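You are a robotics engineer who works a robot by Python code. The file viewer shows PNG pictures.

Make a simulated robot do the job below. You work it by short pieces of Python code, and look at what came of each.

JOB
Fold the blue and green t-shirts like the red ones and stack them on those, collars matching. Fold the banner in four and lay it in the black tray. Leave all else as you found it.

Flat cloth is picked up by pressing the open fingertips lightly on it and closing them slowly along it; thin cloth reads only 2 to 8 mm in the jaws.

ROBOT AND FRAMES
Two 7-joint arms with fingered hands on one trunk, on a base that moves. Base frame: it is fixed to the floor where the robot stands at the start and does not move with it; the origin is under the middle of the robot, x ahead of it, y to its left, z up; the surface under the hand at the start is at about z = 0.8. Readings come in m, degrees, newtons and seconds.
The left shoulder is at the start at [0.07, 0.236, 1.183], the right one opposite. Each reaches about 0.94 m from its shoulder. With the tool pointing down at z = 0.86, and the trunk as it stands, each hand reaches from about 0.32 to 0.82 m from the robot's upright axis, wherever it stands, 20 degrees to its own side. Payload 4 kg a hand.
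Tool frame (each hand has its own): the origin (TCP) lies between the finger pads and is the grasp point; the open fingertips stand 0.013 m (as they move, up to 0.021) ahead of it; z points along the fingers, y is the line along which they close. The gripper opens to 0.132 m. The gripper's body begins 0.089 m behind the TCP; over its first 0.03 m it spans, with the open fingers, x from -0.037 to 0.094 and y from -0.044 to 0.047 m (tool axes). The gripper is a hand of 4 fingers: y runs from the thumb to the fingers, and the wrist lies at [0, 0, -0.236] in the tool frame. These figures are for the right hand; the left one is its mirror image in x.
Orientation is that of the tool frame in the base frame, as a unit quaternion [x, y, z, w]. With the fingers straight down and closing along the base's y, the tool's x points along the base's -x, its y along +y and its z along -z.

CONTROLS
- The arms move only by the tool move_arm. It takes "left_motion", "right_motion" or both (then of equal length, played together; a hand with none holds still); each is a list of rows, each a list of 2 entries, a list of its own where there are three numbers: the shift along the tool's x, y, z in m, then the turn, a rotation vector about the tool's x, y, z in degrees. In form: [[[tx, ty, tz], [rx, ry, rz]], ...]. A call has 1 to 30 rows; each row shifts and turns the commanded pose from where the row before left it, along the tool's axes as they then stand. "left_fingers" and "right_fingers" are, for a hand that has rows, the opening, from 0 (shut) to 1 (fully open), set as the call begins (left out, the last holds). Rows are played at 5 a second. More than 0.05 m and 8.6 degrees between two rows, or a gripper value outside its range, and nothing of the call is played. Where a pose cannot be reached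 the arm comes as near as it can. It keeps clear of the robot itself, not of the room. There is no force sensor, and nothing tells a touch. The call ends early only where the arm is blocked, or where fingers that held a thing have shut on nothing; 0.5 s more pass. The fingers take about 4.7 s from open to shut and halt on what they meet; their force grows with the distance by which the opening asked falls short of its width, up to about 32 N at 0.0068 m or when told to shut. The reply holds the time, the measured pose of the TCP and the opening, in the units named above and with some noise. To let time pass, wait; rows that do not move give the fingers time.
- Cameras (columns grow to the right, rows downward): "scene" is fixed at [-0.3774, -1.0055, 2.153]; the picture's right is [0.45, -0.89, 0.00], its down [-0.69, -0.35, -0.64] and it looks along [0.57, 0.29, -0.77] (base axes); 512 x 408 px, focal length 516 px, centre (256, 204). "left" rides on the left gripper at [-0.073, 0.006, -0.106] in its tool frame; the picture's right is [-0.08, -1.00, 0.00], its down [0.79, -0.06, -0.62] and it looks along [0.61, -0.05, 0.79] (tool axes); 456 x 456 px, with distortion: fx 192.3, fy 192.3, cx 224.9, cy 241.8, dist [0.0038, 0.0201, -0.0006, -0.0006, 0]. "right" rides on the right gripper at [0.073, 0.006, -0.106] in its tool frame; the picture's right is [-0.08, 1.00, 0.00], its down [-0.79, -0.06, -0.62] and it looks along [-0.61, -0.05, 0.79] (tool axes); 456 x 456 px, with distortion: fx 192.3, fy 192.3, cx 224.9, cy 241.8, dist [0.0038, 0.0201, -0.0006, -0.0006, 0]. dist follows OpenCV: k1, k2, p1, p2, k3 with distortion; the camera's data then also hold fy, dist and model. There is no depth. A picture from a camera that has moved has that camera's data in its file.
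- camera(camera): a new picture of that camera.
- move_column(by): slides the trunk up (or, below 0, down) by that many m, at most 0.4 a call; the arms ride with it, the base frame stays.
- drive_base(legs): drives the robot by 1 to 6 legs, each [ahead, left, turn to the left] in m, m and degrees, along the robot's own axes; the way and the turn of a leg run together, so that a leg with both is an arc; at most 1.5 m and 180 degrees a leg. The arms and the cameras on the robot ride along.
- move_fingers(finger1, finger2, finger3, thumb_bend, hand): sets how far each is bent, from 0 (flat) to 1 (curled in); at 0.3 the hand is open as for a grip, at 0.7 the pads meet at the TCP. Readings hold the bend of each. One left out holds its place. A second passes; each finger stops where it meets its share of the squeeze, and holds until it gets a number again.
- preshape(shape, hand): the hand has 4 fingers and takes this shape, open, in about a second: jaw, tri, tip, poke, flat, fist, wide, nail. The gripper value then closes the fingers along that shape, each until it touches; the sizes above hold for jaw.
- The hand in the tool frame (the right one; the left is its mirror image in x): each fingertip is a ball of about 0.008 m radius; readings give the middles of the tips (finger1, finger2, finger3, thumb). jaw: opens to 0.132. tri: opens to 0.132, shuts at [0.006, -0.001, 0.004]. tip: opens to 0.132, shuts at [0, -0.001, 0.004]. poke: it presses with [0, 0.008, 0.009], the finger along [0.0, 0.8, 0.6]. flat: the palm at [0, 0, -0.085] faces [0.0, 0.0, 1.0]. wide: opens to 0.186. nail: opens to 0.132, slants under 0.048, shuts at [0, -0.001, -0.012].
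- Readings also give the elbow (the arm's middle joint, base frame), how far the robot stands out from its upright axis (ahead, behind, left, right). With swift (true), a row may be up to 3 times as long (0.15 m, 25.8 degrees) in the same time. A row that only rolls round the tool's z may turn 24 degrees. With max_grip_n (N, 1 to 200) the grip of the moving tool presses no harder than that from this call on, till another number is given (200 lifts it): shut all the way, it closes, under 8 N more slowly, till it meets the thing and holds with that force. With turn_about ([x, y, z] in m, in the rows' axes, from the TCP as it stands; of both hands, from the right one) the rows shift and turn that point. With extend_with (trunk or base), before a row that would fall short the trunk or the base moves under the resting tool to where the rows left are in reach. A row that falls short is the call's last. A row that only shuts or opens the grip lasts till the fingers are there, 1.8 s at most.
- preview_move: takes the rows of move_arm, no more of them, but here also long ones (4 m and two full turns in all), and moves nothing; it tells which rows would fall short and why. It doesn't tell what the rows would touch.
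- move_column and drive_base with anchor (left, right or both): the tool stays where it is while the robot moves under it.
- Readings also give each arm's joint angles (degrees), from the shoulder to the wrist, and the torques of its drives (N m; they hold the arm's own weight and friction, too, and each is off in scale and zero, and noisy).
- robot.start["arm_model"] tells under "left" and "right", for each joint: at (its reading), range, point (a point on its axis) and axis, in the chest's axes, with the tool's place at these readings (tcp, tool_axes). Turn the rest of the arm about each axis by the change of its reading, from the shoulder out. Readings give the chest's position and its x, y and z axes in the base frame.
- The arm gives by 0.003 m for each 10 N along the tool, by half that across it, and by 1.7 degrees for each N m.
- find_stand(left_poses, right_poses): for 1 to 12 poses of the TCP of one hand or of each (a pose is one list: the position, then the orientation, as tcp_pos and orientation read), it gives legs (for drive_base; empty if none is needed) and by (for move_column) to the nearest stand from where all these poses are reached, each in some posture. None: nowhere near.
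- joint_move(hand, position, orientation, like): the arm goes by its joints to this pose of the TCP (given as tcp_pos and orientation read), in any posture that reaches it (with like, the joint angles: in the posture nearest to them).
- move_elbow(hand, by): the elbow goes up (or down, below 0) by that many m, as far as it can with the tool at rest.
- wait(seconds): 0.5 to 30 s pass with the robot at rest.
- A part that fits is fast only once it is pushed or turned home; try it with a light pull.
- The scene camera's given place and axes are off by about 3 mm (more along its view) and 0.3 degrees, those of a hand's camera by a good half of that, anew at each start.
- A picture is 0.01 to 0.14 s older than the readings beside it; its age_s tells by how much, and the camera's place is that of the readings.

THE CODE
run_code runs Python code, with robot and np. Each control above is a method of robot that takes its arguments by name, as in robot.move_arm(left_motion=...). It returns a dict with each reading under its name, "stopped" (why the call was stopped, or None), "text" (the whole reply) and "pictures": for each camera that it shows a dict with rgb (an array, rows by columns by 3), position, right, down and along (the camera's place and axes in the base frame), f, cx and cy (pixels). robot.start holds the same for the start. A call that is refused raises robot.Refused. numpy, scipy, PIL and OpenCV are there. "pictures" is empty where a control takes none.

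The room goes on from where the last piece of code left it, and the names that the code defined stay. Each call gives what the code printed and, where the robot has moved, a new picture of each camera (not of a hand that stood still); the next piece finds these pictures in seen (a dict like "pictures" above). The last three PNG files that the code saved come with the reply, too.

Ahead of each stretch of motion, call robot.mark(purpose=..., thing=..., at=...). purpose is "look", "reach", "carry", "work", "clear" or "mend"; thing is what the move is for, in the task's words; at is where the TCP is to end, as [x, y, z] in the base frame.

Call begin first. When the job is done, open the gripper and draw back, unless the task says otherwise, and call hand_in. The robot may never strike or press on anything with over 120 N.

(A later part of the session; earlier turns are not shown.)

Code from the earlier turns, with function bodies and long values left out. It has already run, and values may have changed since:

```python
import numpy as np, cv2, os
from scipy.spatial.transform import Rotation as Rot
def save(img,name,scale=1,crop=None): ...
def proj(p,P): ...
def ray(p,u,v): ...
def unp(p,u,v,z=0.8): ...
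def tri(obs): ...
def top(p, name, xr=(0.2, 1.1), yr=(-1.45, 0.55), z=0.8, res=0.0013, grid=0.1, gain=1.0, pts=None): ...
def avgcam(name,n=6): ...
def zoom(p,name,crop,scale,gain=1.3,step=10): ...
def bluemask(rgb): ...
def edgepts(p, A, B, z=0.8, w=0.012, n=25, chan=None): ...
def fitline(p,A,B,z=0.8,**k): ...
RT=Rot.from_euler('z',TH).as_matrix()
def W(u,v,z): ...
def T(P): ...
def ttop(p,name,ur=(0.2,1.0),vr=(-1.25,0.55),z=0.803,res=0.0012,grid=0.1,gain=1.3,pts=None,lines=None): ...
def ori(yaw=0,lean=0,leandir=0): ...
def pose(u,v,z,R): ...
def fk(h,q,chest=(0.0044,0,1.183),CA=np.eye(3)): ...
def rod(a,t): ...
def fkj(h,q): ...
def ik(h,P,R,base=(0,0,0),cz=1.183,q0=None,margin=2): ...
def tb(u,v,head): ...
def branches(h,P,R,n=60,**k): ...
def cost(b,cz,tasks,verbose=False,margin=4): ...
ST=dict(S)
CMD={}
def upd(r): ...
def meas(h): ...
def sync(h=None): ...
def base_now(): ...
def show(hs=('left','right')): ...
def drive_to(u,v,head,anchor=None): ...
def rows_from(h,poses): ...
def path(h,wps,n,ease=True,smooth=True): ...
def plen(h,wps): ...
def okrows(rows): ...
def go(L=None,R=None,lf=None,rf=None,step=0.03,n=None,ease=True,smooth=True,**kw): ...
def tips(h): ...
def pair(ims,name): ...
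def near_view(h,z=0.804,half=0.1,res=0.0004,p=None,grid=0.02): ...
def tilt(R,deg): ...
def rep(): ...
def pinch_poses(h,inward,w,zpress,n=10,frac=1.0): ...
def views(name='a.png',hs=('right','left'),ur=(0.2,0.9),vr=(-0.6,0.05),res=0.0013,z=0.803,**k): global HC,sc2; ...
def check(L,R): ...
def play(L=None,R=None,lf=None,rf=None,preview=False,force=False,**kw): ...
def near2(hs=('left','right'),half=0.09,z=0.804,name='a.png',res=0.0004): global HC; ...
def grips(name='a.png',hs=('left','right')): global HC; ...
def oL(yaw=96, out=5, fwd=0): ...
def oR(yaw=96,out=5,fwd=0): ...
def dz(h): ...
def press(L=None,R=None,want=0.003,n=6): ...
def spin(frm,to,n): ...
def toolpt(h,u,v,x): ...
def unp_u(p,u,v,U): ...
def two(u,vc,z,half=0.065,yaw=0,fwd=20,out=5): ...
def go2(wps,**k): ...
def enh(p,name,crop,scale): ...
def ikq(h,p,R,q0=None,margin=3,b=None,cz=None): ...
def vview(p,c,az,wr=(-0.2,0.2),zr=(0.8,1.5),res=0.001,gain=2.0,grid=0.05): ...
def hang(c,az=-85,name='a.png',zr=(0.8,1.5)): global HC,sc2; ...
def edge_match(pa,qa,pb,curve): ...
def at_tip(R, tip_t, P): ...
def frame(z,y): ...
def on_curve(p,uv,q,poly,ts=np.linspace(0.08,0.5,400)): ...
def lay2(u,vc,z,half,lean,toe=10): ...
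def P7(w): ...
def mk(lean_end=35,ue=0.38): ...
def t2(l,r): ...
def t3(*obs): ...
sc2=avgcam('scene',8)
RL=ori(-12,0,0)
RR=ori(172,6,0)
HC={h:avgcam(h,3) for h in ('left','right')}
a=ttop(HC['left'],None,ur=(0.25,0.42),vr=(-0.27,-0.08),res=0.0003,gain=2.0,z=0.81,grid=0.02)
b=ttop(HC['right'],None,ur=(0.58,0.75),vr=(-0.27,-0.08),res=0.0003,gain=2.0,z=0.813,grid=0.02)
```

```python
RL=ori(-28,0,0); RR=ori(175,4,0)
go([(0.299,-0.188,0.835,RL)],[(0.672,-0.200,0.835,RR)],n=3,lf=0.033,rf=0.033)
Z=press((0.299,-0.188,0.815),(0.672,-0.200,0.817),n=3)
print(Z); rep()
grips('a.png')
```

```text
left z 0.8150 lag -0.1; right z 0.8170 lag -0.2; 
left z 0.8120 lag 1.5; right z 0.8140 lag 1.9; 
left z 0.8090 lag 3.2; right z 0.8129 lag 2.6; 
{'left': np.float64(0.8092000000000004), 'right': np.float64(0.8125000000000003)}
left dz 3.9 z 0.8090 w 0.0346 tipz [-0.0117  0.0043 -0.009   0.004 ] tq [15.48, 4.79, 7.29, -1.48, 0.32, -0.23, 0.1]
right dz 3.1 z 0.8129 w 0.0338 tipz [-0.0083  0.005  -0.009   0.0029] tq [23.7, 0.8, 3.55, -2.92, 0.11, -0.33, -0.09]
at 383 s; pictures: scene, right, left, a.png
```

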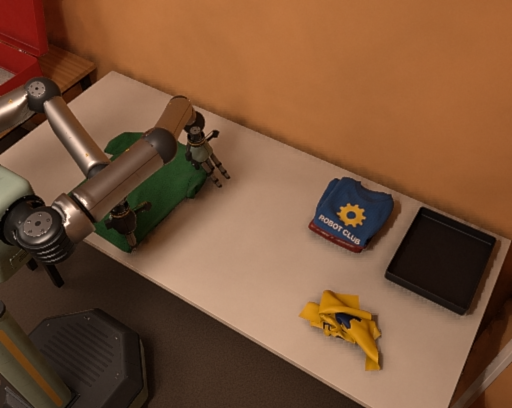

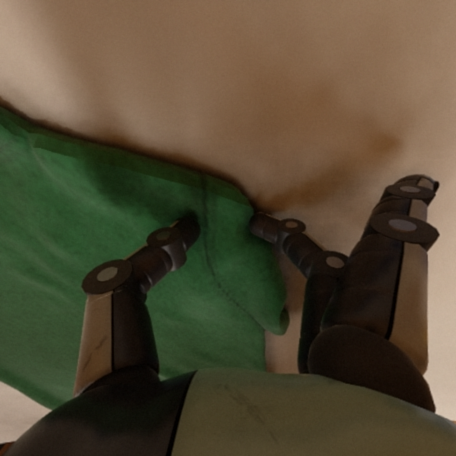

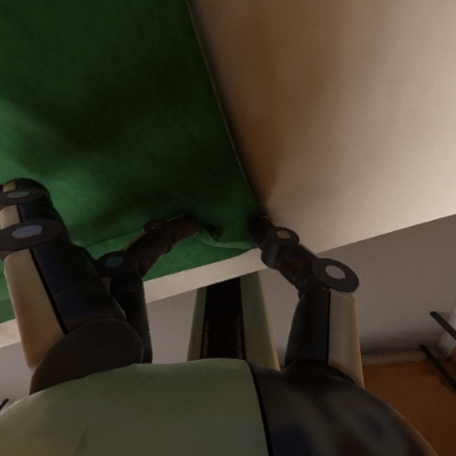

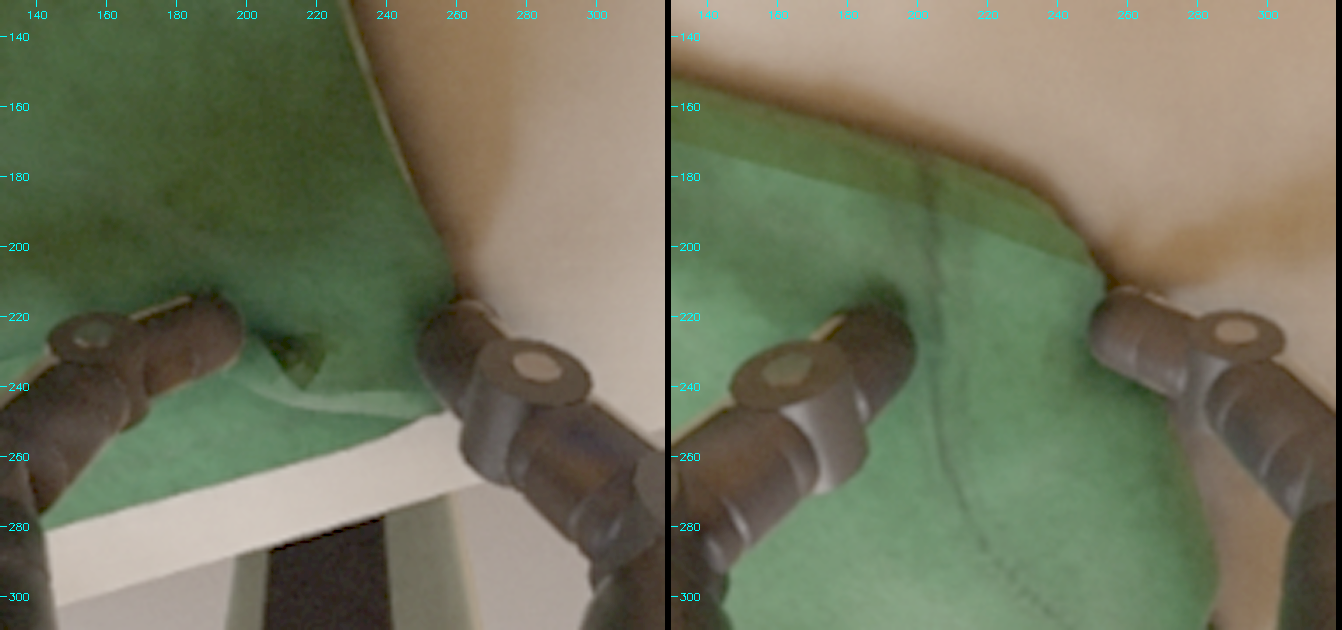

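```python
robot.mark(purpose='work',thing='green t-shirt',at=list(map(float,W(0.674,-0.09,0.838))))
PL=pinch_poses('left',(0.47,0.88),0.033,0.8095,n=9,frac=0.9); PR=pinch_poses('right',(0.087,0.996),0.033,0.8125,n=9,frac=0.9)
play(PL,PR,lf=0,rf=0,max_grip_n=13)
cl=T(CMD['left'][0]); cr=T(CMD['right'][0]); print(cl,cr)
go([(0.304,-0.173,0.835,RL),(0.302,-0.158,0.855,ori(-18,0,0)),(0.300,-0.135,0.862,ori(-5,0,0))],
   [(0.674,-0.183,0.84,RR),(0.675,-0.163,0.865,RR),(0.676,-0.133,0.873,ori(180,4,0))],n=7)
print(ST['left_width'],ST['right_width'])
HC={h:avgcam(h,2) for h in ('left','right')}
pair([zoom(HC[h],None,(80,0,400,400),2.2,gain=2.2,step=40) for h in ('left','right')],'a.png')
```

```text
[ 0.3051335 -0.176516   0.8095   ] [ 0.67313535 -0.1870022   0.8125    ]
0.0004 0.0
at 388 s; pictures: scene, right, left, a.png
```

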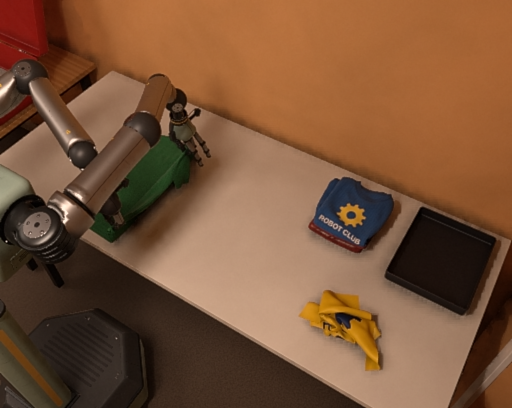

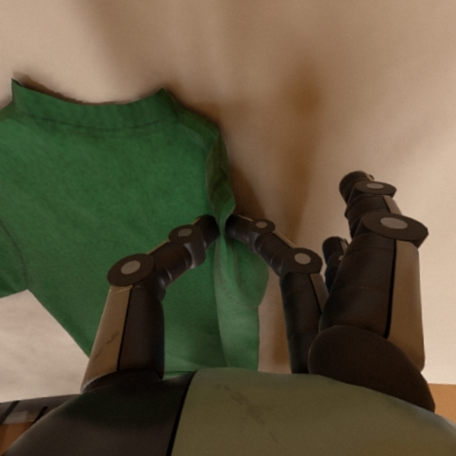

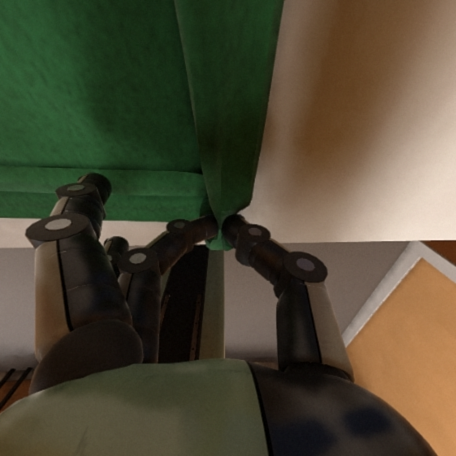

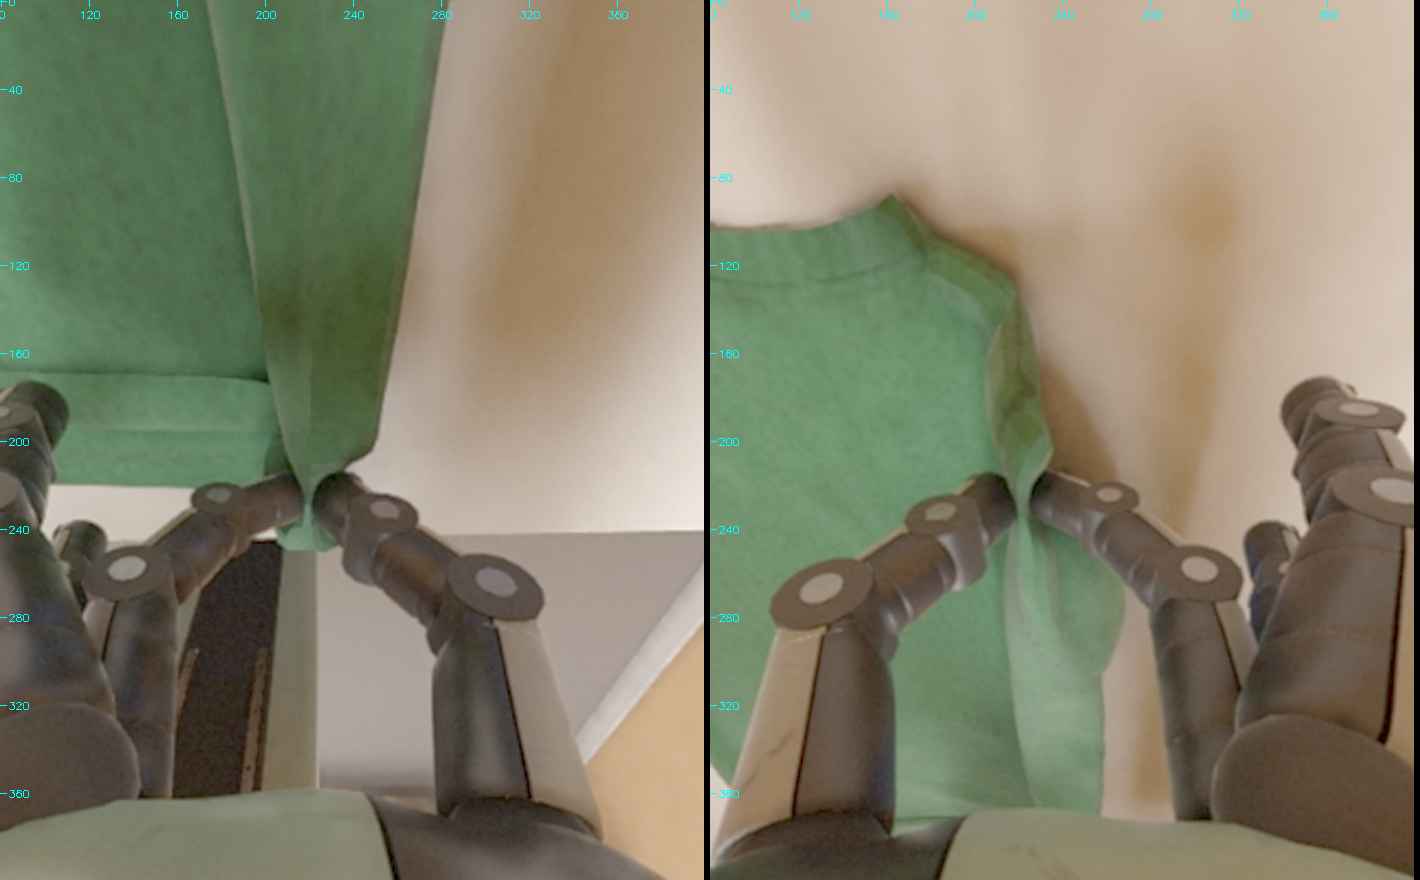

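```python
robot.mark(purpose='mend',thing='green t-shirt',at=list(map(float,W(0.66,-0.215,0.815))))
RL=ori(-28,0,0); RR=ori(175,4,0)
go([(0.302,-0.16,0.852,ori(-18,0,0)),(0.304,-0.175,0.832,RL),(0.304,-0.180,0.817,RL)],
   [(0.675,-0.165,0.862,RR),(0.674,-0.186,0.836,RR),(0.673,-0.191,0.820,RR)],n=6)
go([(0.297,-0.193,0.817,RL)],[(0.672,-0.205,0.820,RR)],n=6,lf=0.034,rf=0.034,ease=False)
RL=ori(90,0,0); RR=ori(103,4,0)
go([(0.297,-0.195,0.845,ori(-22,0,0)),(0.30,-0.198,0.86,ori(40,0,0)),(0.30,-0.2,0.855,RL)],[(0.672,-0.207,0.845,ori(171,4,0)),(0.665,-0.21,0.86,ori(135,4,0)),(0.662,-0.212,0.855,RR)],n=12)
HC={h:avgcam(h,3) for h in ('left','right')}
a=ttop(HC['left'],None,ur=(0.23,0.40),vr=(-0.27,-0.10),res=0.0003,gain=2.0,z=0.81,grid=0.02)
b=ttop(HC['right'],None,ur=(0.56,0.73),vr=(-0.28,-0.11),res=0.0003,gain=2.0,z=0.813,grid=0.02)
pair([a,b],'a.png')
```

```text
at 396 s; pictures: scene, right, left, a.png
```

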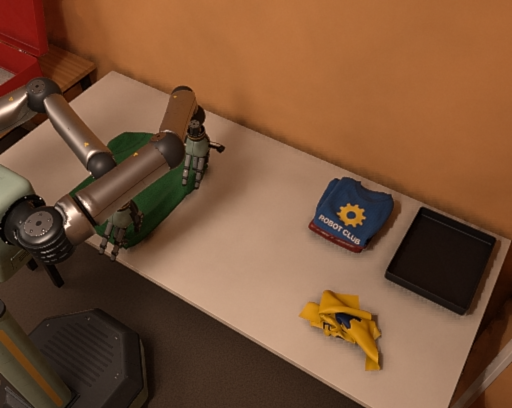

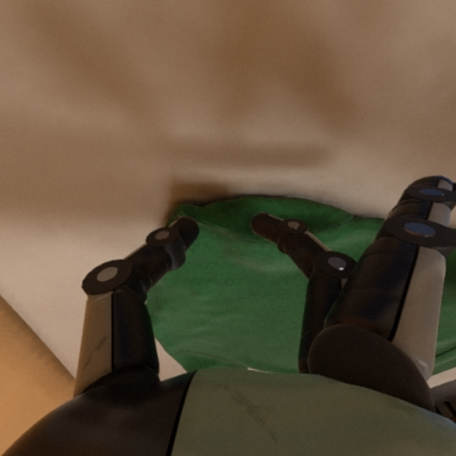

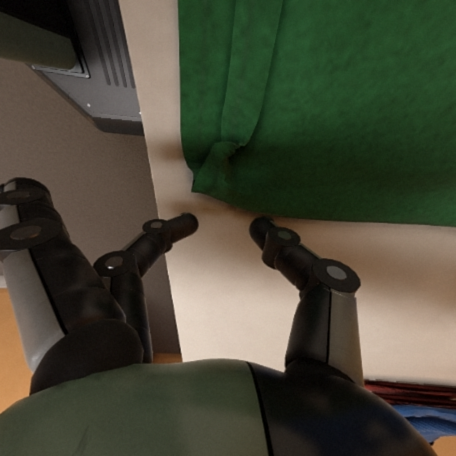

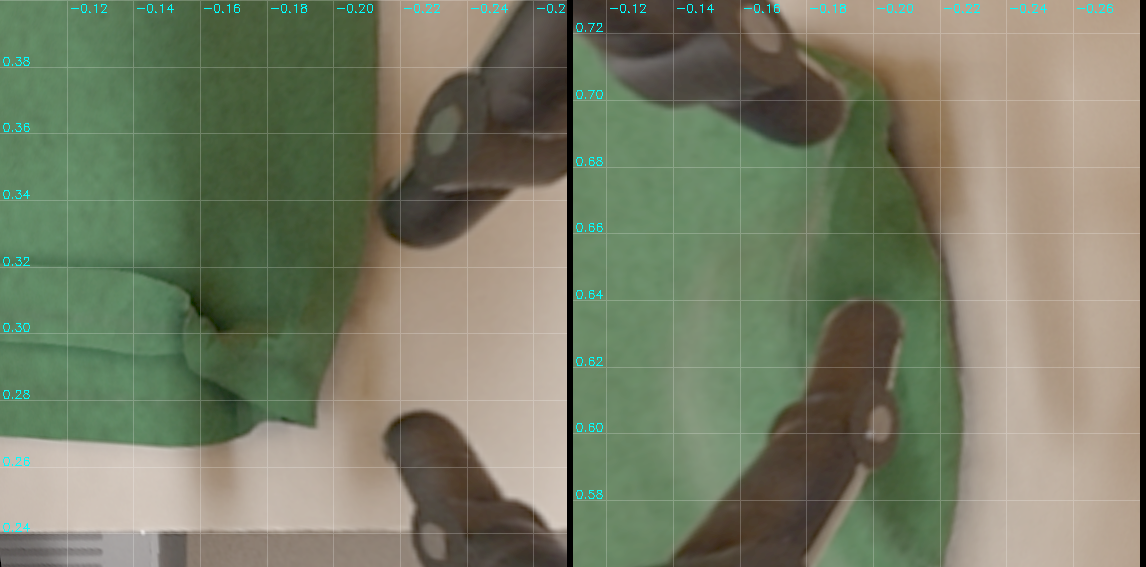

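```python
RL=ori(78,0,0); RR=ori(107,4,0)
go([(0.308,-0.196,0.832,RL)],[(0.665,-0.207,0.834,RR)],n=3,lf=0.031,rf=0.031)
Z=press((0.308,-0.196,0.8105),(0.665,-0.207,0.8135),n=3)
print(Z); rep()
grips('a.png')
```

```text
left z 0.8105 lag 2.8; right z 0.8135 lag 4.1; 
{'left': np.float64(0.8103000000000004), 'right': np.float64(0.8146000000000003)}
left dz 3.3 z 0.8105 w 0.0324 tipz [-0.0114  0.0048 -0.0111  0.0027] tq [17.36, 3.77, 7.95, -1.77, 0.09, -0.24, 0.1]
right dz 4.3 z 0.8135 w 0.0306 tipz [-0.0074  0.0041 -0.0132  0.0037] tq [22.02, 0.21, 3.41, -2.5, 0.38, -0.37, -0.1]
at 398 s; pictures: scene, right, left, a.png
```

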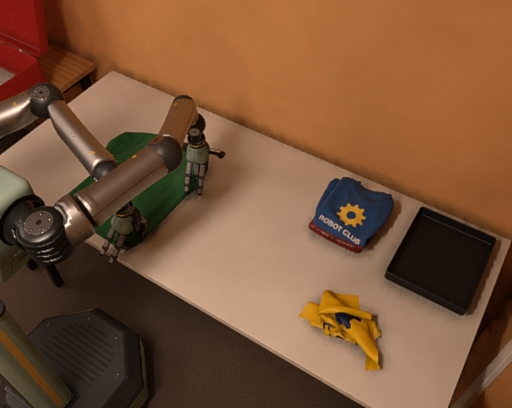

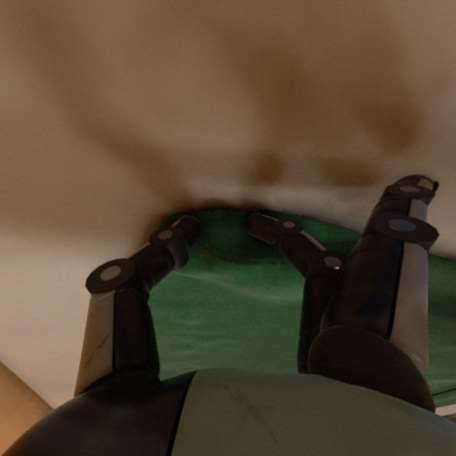

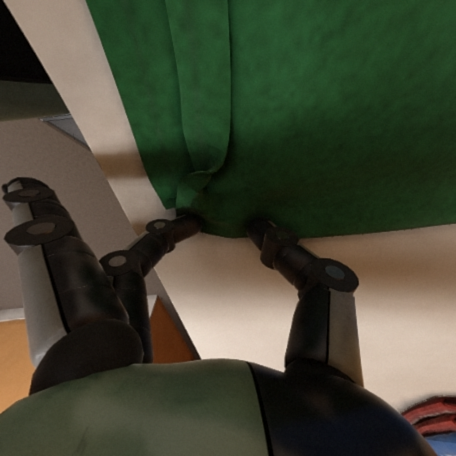

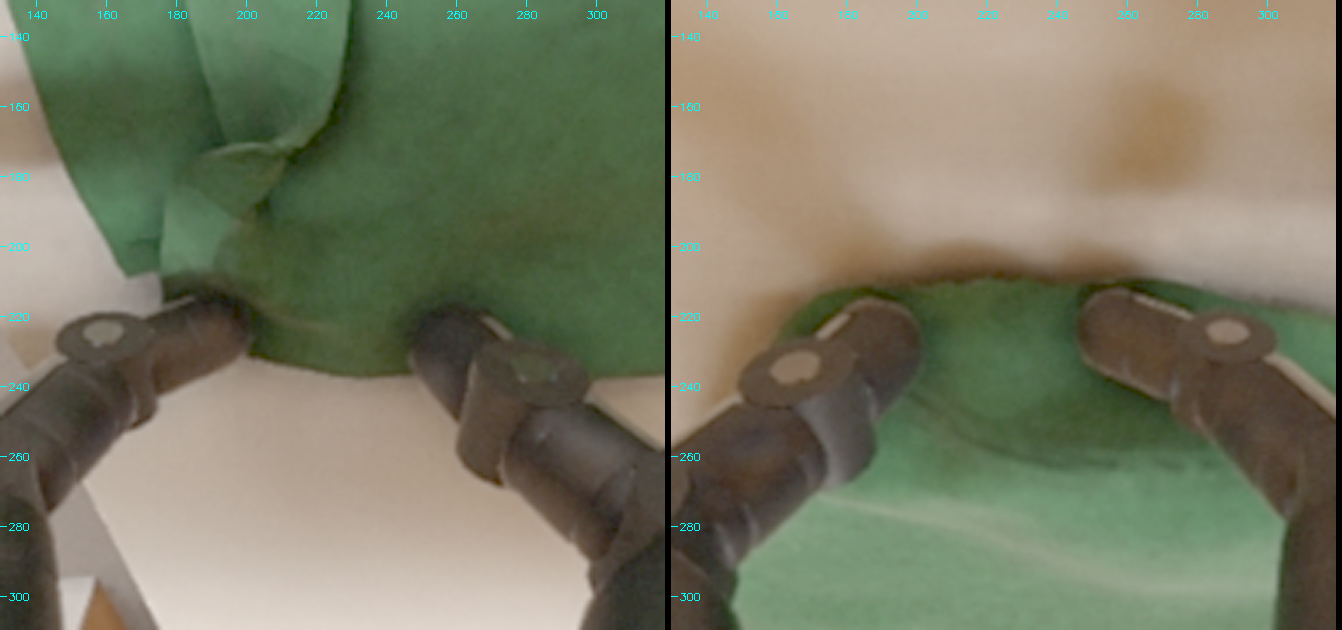

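```python
robot.mark(purpose='work',thing='green t-shirt',at=list(map(float,W(0.654,-0.07,0.84))))
PL=pinch_poses('left',(0.98,-0.21),0.031,0.8105,n=9,frac=0.9); PR=pinch_poses('right',(-0.956,-0.29),0.031,0.8140,n=9,frac=0.9)
play(PL,PR,lf=0,rf=0,max_grip_n=13)
cl=T(CMD['left'][0]); cr=T(CMD['right'][0]); print(cl,cr)
def side_arc(c,vf,yaw0,a0,a1,k=6,zend=0.836,lean=28,du=0,short=0.008,fw=0):
    s=np.sign(vf-c[1]); r=abs(vf-c[1]); out=[]
    for a in np.linspace(a0,a1,k+1)[1:]:
        t=a/180; an=np.radians(a)
        rr=r-short*t
        out.append((c[0]+du*min(1,t*3),vf-s*rr*np.cos(an),c[2]+(zend-c[2])*t+ (r*0.95-0.5*(zend-c[2]))*np.sin(an),
                    Rot.from_rotvec(RT@np.array([0,-1,0])*np.radians(fw))*ori(yaw0+(90-yaw0)*2*t,lean*t,-90*s)))
    return out
go(side_arc(cl,-0.137,78,0,110,du=-0.002),side_arc(cr,-0.137,107,0,110,du=0.002,zend=0.84,fw=4),n=8)
HC={h:avgcam(h,2) for h in ('left','right')}
pair([zoom(HC[h],None,(0,60,456,400),1.7,gain=2.2,step=40) for h in ('left','right')],'a.png')
```

```text
[ 0.319907  -0.1985515  0.8105   ] [ 0.6533846 -0.2105235  0.814    ]
at 403 s; pictures: scene, right, left, a.png
```

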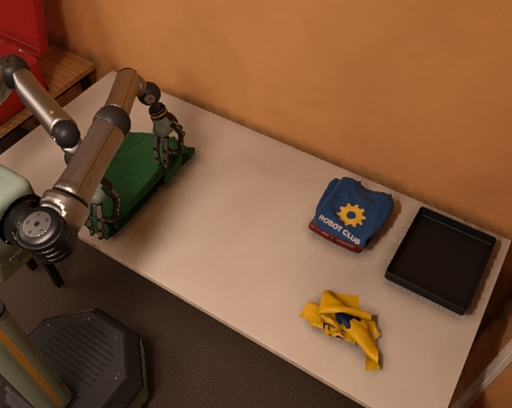

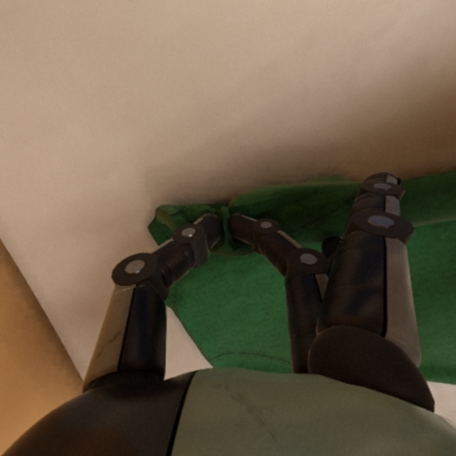

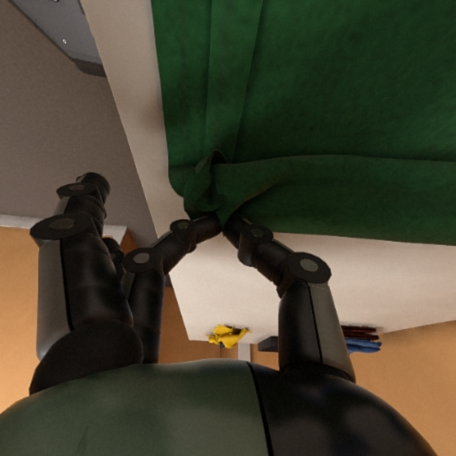

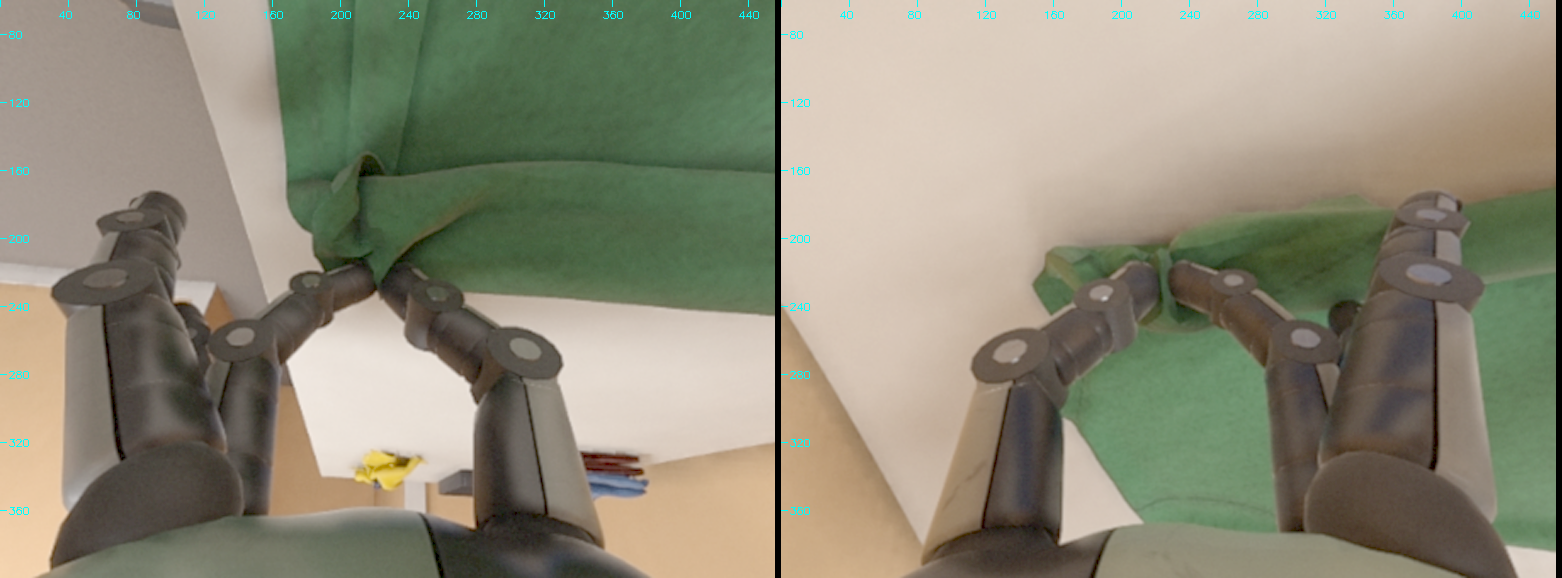

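```python
sc2=avgcam('scene',6)
zoom(sc2,'a.png',(70,115,220,255),7,gain=2.0,step=10)
print(T(CMD['left'][0]),T(CMD['right'][0]))
pair([ttop(q,None,ur=(0.24,0.8),vr=(-0.25,0.05),res=0.0008,gain=2.0,z=0.81,grid=0.05) for q in (sc2,HC['left'],HC['right'])],'b.png')
```

```text
[ 0.317907   -0.11762025  0.86904977] [ 0.6553846  -0.11352558  0.8833079 ]
at 403 s; pictures: a.png, b.png
```

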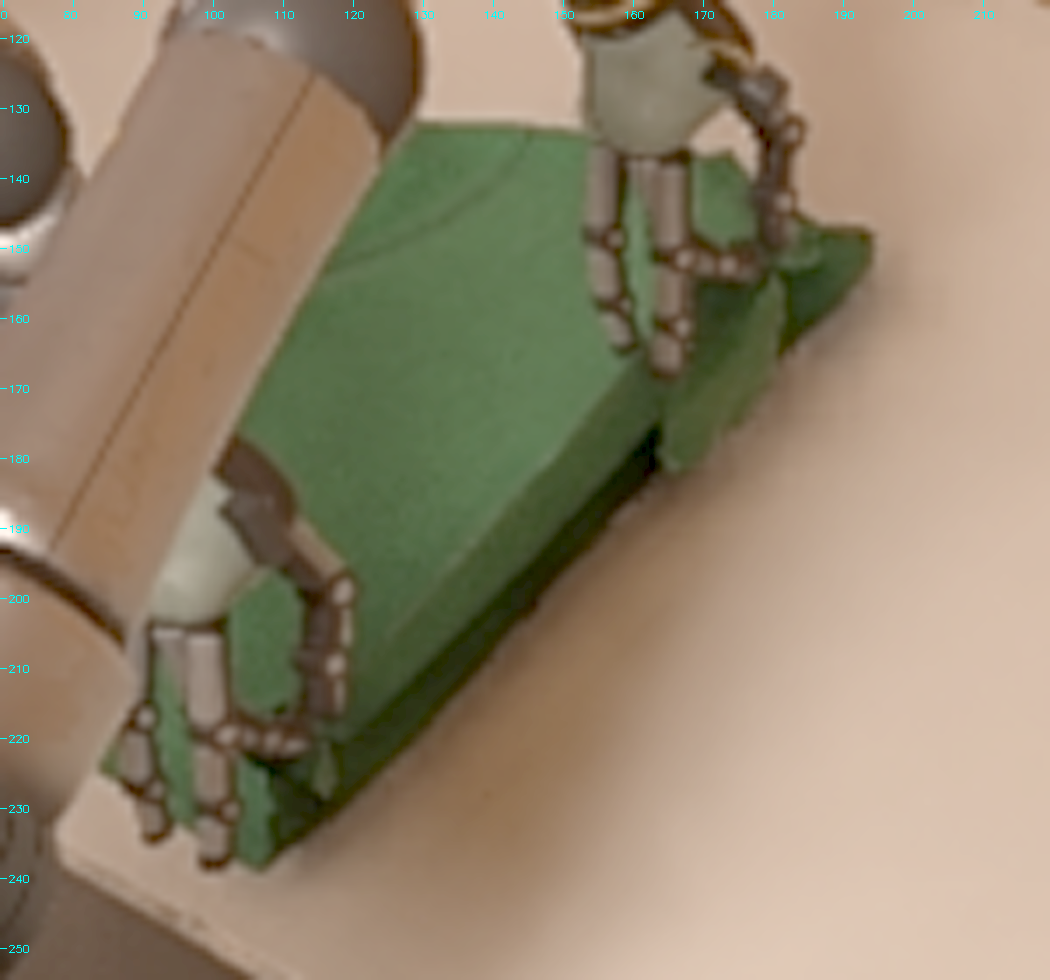

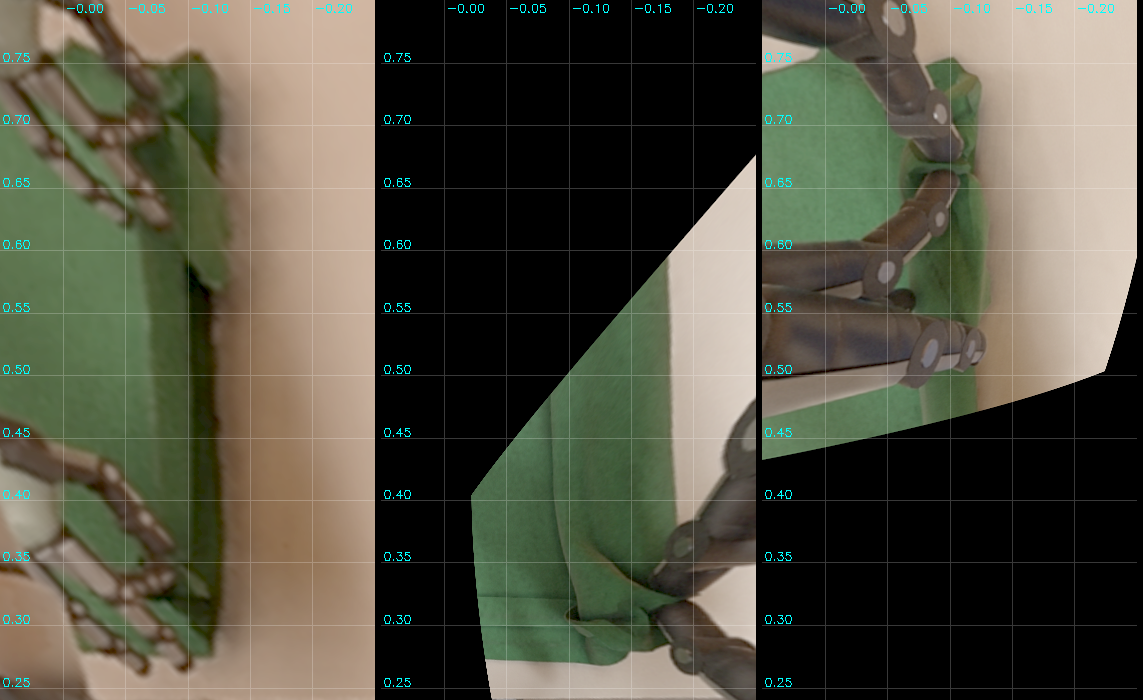

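```python
def oS(yaw,lean,s=1): return ori(yaw,lean,-90*s)
Lw=[(0.317,-0.105,0.877,oS(94,40)),(0.316,-0.088,0.868,oS(96,52)),(0.316,-0.076,0.848,oS(98,50))]
Rw=[(0.657,-0.10,0.89,oS(86,42)),(0.658,-0.08,0.878,oS(84,58)),(0.658,-0.066,0.852,oS(82,58))]
for h,ws in (('left',Lw),('right',Rw)):
    q=None
    for w in ws:
        o=ikq(h,w[:3],w[3],q0=q); q=o[0]; print(h,o)
print(ST['left_joint angles'],ST['right_joint angles'])
go(Lw,Rw,n=9,preview=True)
```

```text
left ([87, 31, -102, 131, -41, -14, 4], np.float64(0.0), np.float64(0.0), array([0.36, 0.37, 1.16]))
left ([75, 44, -102, 132, -27, -11, -13], np.float64(0.0), np.float64(0.0), array([0.3 , 0.44, 1.11]))
left ([75, 45, -103, 131, -28, -11, -13], np.float64(0.0), np.float64(0.0), array([0.3 , 0.44, 1.11]))
right ([103, -20, -144, 45, -81, 25, -32], np.float64(0.025), np.float64(13.8), array([ 0.36, -0.12,  1.23]))
right ([103, -20, -142, 52, -81, 16, -26], np.float64(0.044), np.float64(25.7), array([ 0.36, -0.12,  1.23]))
right ([99, -20, -140, 49, -81, 12, -24], np.float64(0.047), np.float64(27.1), array([ 0.36, -0.11,  1.21]))
[99.4, 8.0, -101.2, 120.8, -60.9, -3.5, 24.6] [101.7, -11.7, -133.7, 39.8, -79.9, 28.2, -37.5]
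PREVIEW right hand would fall short: row 2, 3, 4, 5, 6, 7, 8, 9 (row 2: joint 3 at its end (1 is at the shoulder); short by 0.002 m and 3.0 degrees; no clear posture reaches the last pose from here; it does with the base 0.0 m ahead and 0.2 to the left and the trunk moved by -0.3; it does with the tool turned by [17.0, -14.0, 20.0] degrees about the base axes; with extend_with the robot looks for a place from which the rows are in reach)
left fingertips at the last pose, as now bent (base frame): [[0.229, -0.092, 0.837], [0.299, -0.108, 0.846], [0.227, -0.12, 0.874], [0.317, -0.106, 0.846]]
right fingertips at the last pose, as now bent (base frame): [[0.561, -0.122, 0.861], [0.642, -0.127, 0.849],
at 403 s; pictures: scene
```

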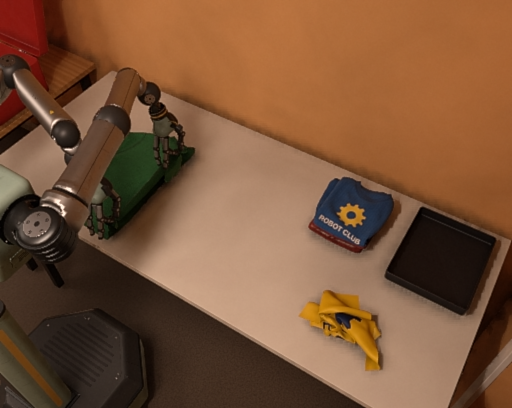

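```python
def oF(yaw,lean,fw,s=1): return Rot.from_rotvec(RT@np.array([0,-1,0])*np.radians(fw))*ori(yaw,lean,-90*s)
for fw in (10,20,30,40):
    for lean in (25,35,45,55):
        o=ikq('right',(0.658,-0.068,0.852),oF(88,lean,fw),margin=4); print(fw,lean,o)
```

```text
10 25 ([96, -19, -133, 35, -80, 16, -32], np.float64(0.007), np.float64(3.2), array([ 0.37, -0.12,  1.2 ]))
10 35 ([97, -19, -135, 42, -80, 13, -27], np.float64(0.017), np.float64(9.3), array([ 0.37, -0.12,  1.2 ]))
10 45 ([98, -19, -137, 48, -80, 10, -24], np.float64(0.028), np.float64(16.1), array([ 0.37, -0.12,  1.21]))
10 55 ([99, -19, -138, 52, -80, 8, -22], np.float64(0.039), np.float64(23.4), array([ 0.37, -0.12,  1.21]))
20 25 ([98, -18, -133, 45, -77, 9, -20], np.float64(0.0), np.float64(0.0), array([ 0.37, -0.12,  1.21]))
20 35 ([97, -19, -133, 46, -80, 5, -18], np.float64(0.011), np.float64(6.2), array([ 0.37, -0.12,  1.2 ]))
20 45 ([98, -19, -136, 51, -80, 3, -15], np.float64(0.023), np.float64(13.8), array([ 0.37, -0.12,  1.21]))
20 55 ([99, -19, -138, 54, -80, 2, -13], np.float64(0.034), np.float64(21.7), array([ 0.37, -0.12,  1.21]))
30 25 ([100, -14, -131, 60, -75, -3, -6], np.float64(0.0), np.float64(0.0), array([ 0.37, -0.14,  1.22]))
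30 35 ([97, -19, -133, 52, -80, -4, -8], np.float64(0.007), np.float64(4.2), array([ 0.37, -0.12,  1.2 ]))
30 45 ([98, -19, -135, 54, -80, -4, -6], np.float64(0.019), np.float64(12.4), array([ 0.37, -0.12,  1.21]))
30 55 ([98, -19, -137, 56, -80, -3, -4], np.float64(0.032), np.float64(20.8), array([ 0.37, -0.12,  1.21]))
40 25 ([100, -14, -131, 67, -75, -15, 5], np.float64(0.0), np.float64(0.0), array([ 0.37, -0.15,  1.22]))
40 35 ([97, -19, -134, 57, -80, -12, 3], np.float64(0.005), np.float64(3.6), array([ 0.37, -0.12,  1.2 ]))
40 45 ([97, -19, -136, 58, -80, -10, 4], np.float64(0.018), np.float64(12.1), array([ 0.37, -0.12,  1.2 ]))
40 55 ([98, -19, -138, 58, -80, -9, 4], np.float64(0.03), np.float64(20.6), array([ 0.37, -0.12,  1.21]))
at 403 s; pictures: none, as the robot has not moved
```

```python
Lw=[(0.317,-0.10,0.876,oS(94,38)),(0.316,-0.08,0.868,oS(96,48)),(0.316,-0.07,0.845,oS(98,46))]
Rw=[(0.657,-0.095,0.888,oF(86,20,10)),(0.658,-0.07,0.876,oF(86,22,16)),(0.658,-0.058,0.846,oF(86,22,18))]
go(Lw,Rw,n=9)
HC={h:avgcam(h,2) for h in ('left','right')}; sc2=avgcam('scene',6)
pair([zoom(HC[h],None,(0,60,456,400),1.7,gain=2.2,step=40) for h in ('left','right')],'a.png')
zoom(sc2,'b.png',(70,115,220,255),6,gain=2.0,step=10)
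pair([ttop(q,None,ur=(0.24,0.8),vr=(-0.25,0.2),res=0.001,gain=2.0,z=0.812,grid=0.05) for q in (sc2,HC['left'],HC['right'])],'c.png')
```

```text
at 406 s; pictures: scene, right, left, a.png, b.png, c.png
```

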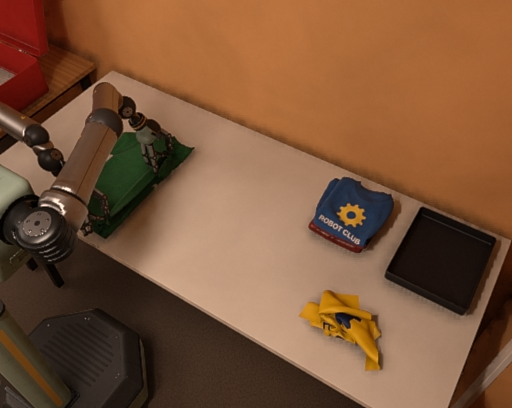

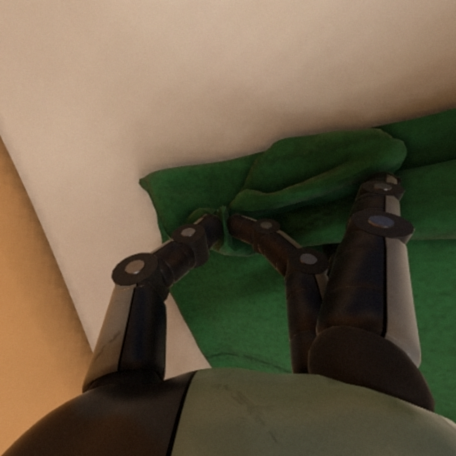

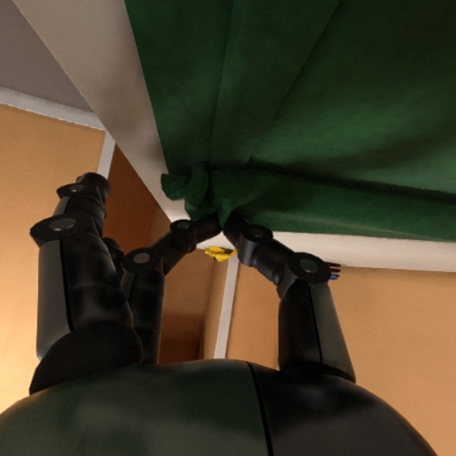

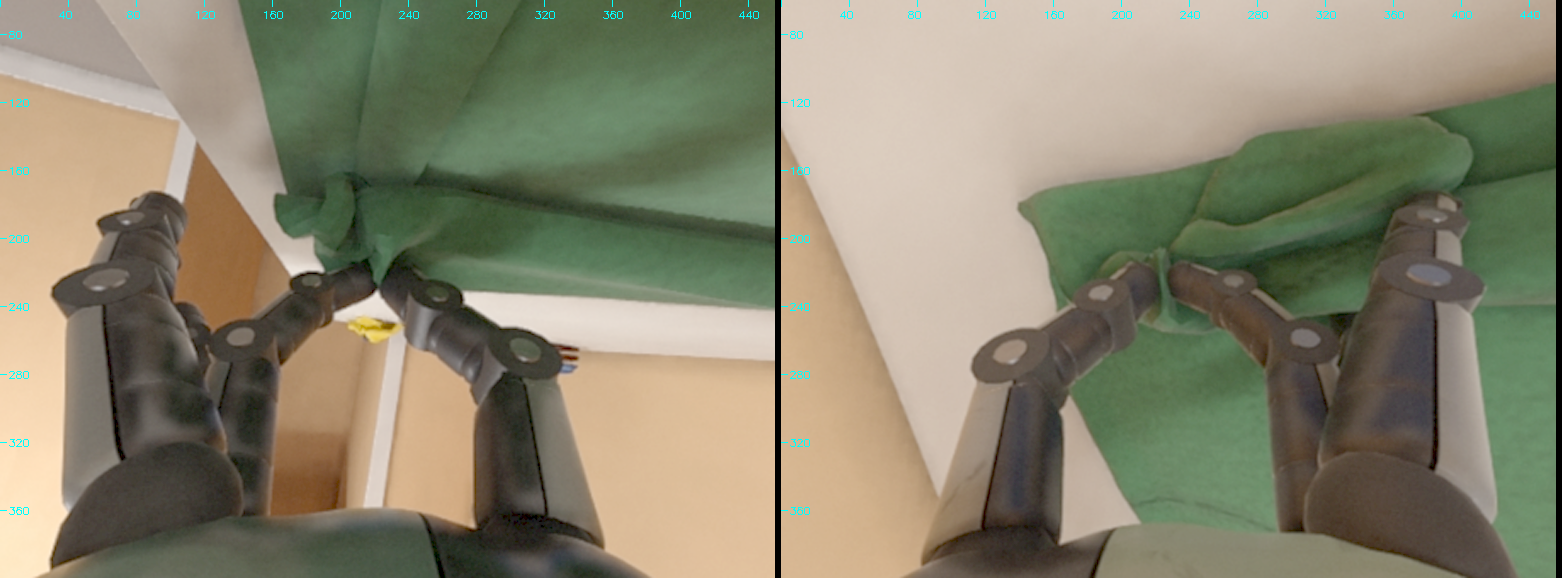

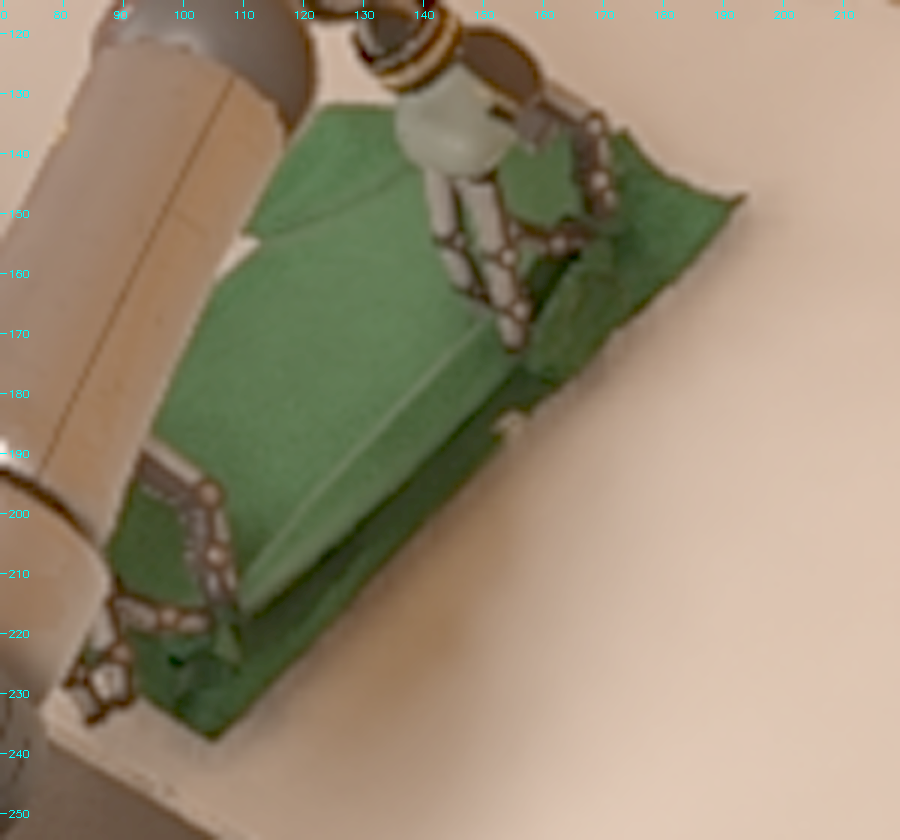

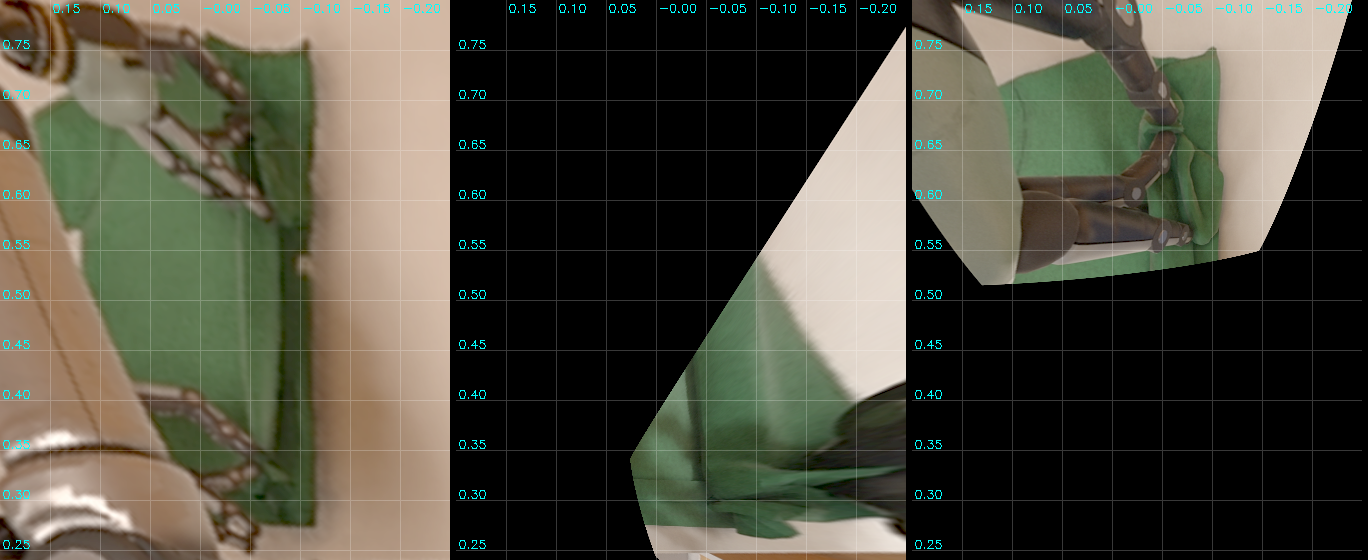

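```python
robot.mark(purpose='mend',thing='green t-shirt',at=list(map(float,W(0.657,-0.19,0.855))))
Lw=[(0.316,-0.095,0.872,oS(94,46)),(0.316,-0.14,0.872,oS(90,44)),(0.316,-0.178,0.85,oS(86,42))]
Rw=[(0.658,-0.09,0.882,oF(88,22,16)),(0.657,-0.145,0.882,oF(92,22,14)),(0.657,-0.19,0.856,oF(96,22,12))]
go(Lw,Rw,n=9)
def look3(vr=(-0.25,0.2),z=0.812,crop=(70,115,220,255)):
    global HC,sc2
    HC={h:avgcam(h,2) for h in ('left','right')}; sc2=avgcam('scene',6)
    pair([zoom(HC[h],None,(0,60,456,400),1.7,gain=2.2,step=40) for h in ('left','right')],'a.png')
    pair([zoom(sc2,None,crop,4,gain=2.0,step=10)]+[ttop(q,None,ur=(0.24,0.8),vr=vr,res=0.001,gain=2.0,z=z,grid=0.05) for q in (sc2,HC['right'])],'c.png')
look3()
```

```text
at 409 s; pictures: scene, right, left, a.png, c.png
```

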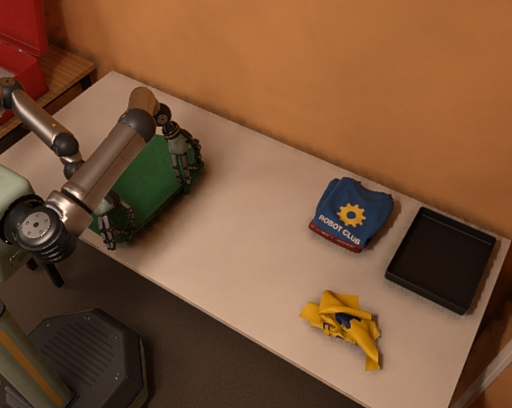

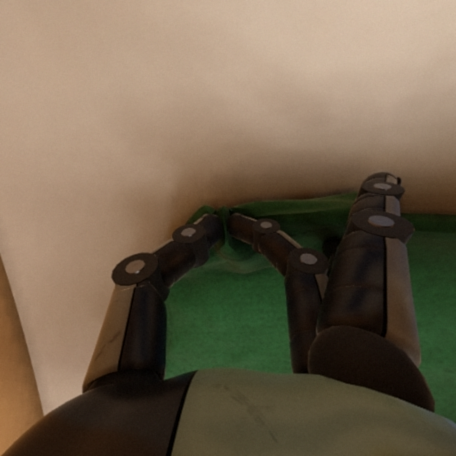

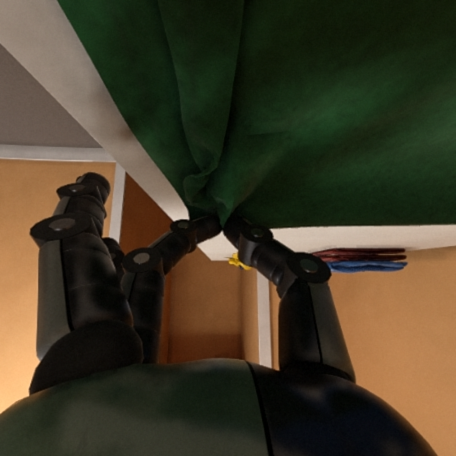

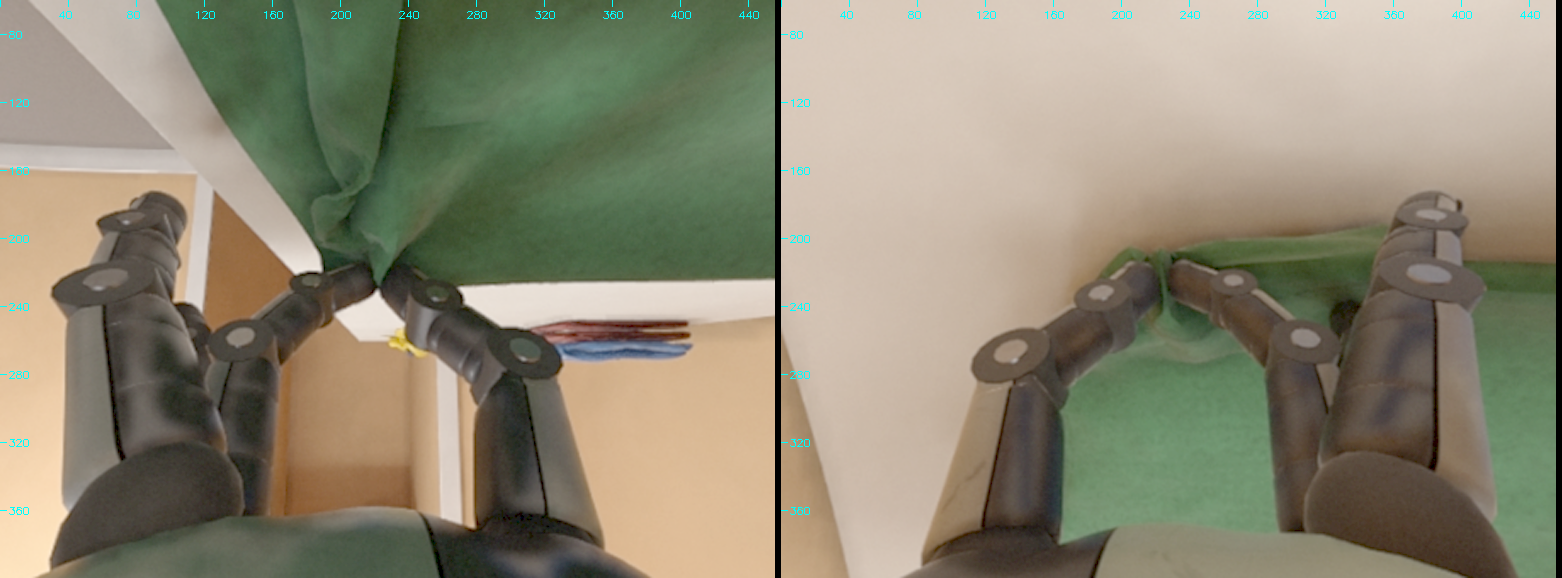

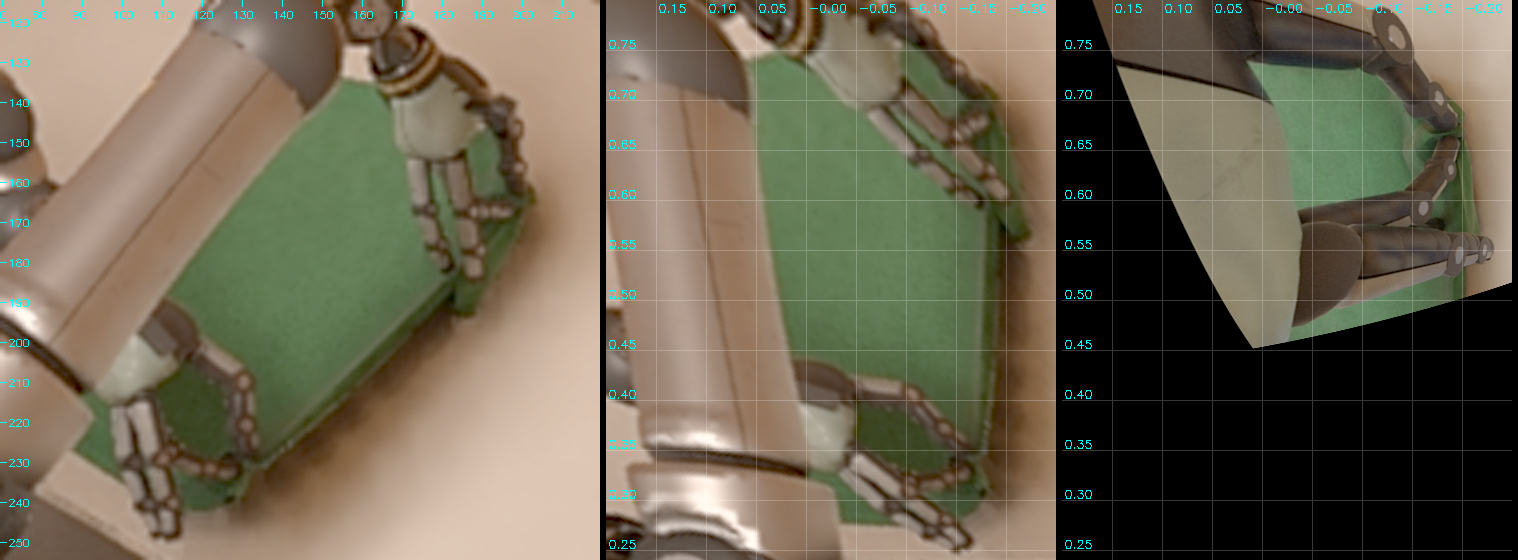

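```python
robot.mark(purpose='work',thing='green t-shirt',at=list(map(float,W(0.657,-0.095,0.852))))
Lw=[(0.316,-0.145,0.858,oS(88,48)),(0.316,-0.12,0.858,oS(90,52)),(0.316,-0.102,0.851,oS(92,52))]
Rw=[(0.657,-0.15,0.867,oF(94,23,14)),(0.657,-0.12,0.867,oF(90,23,16)),(0.657,-0.097,0.858,oF(88,23,18))]
go(Lw,Rw,n=7)
look3()
```

```text
at 412 s; pictures: scene, right, left, a.png, c.png
```

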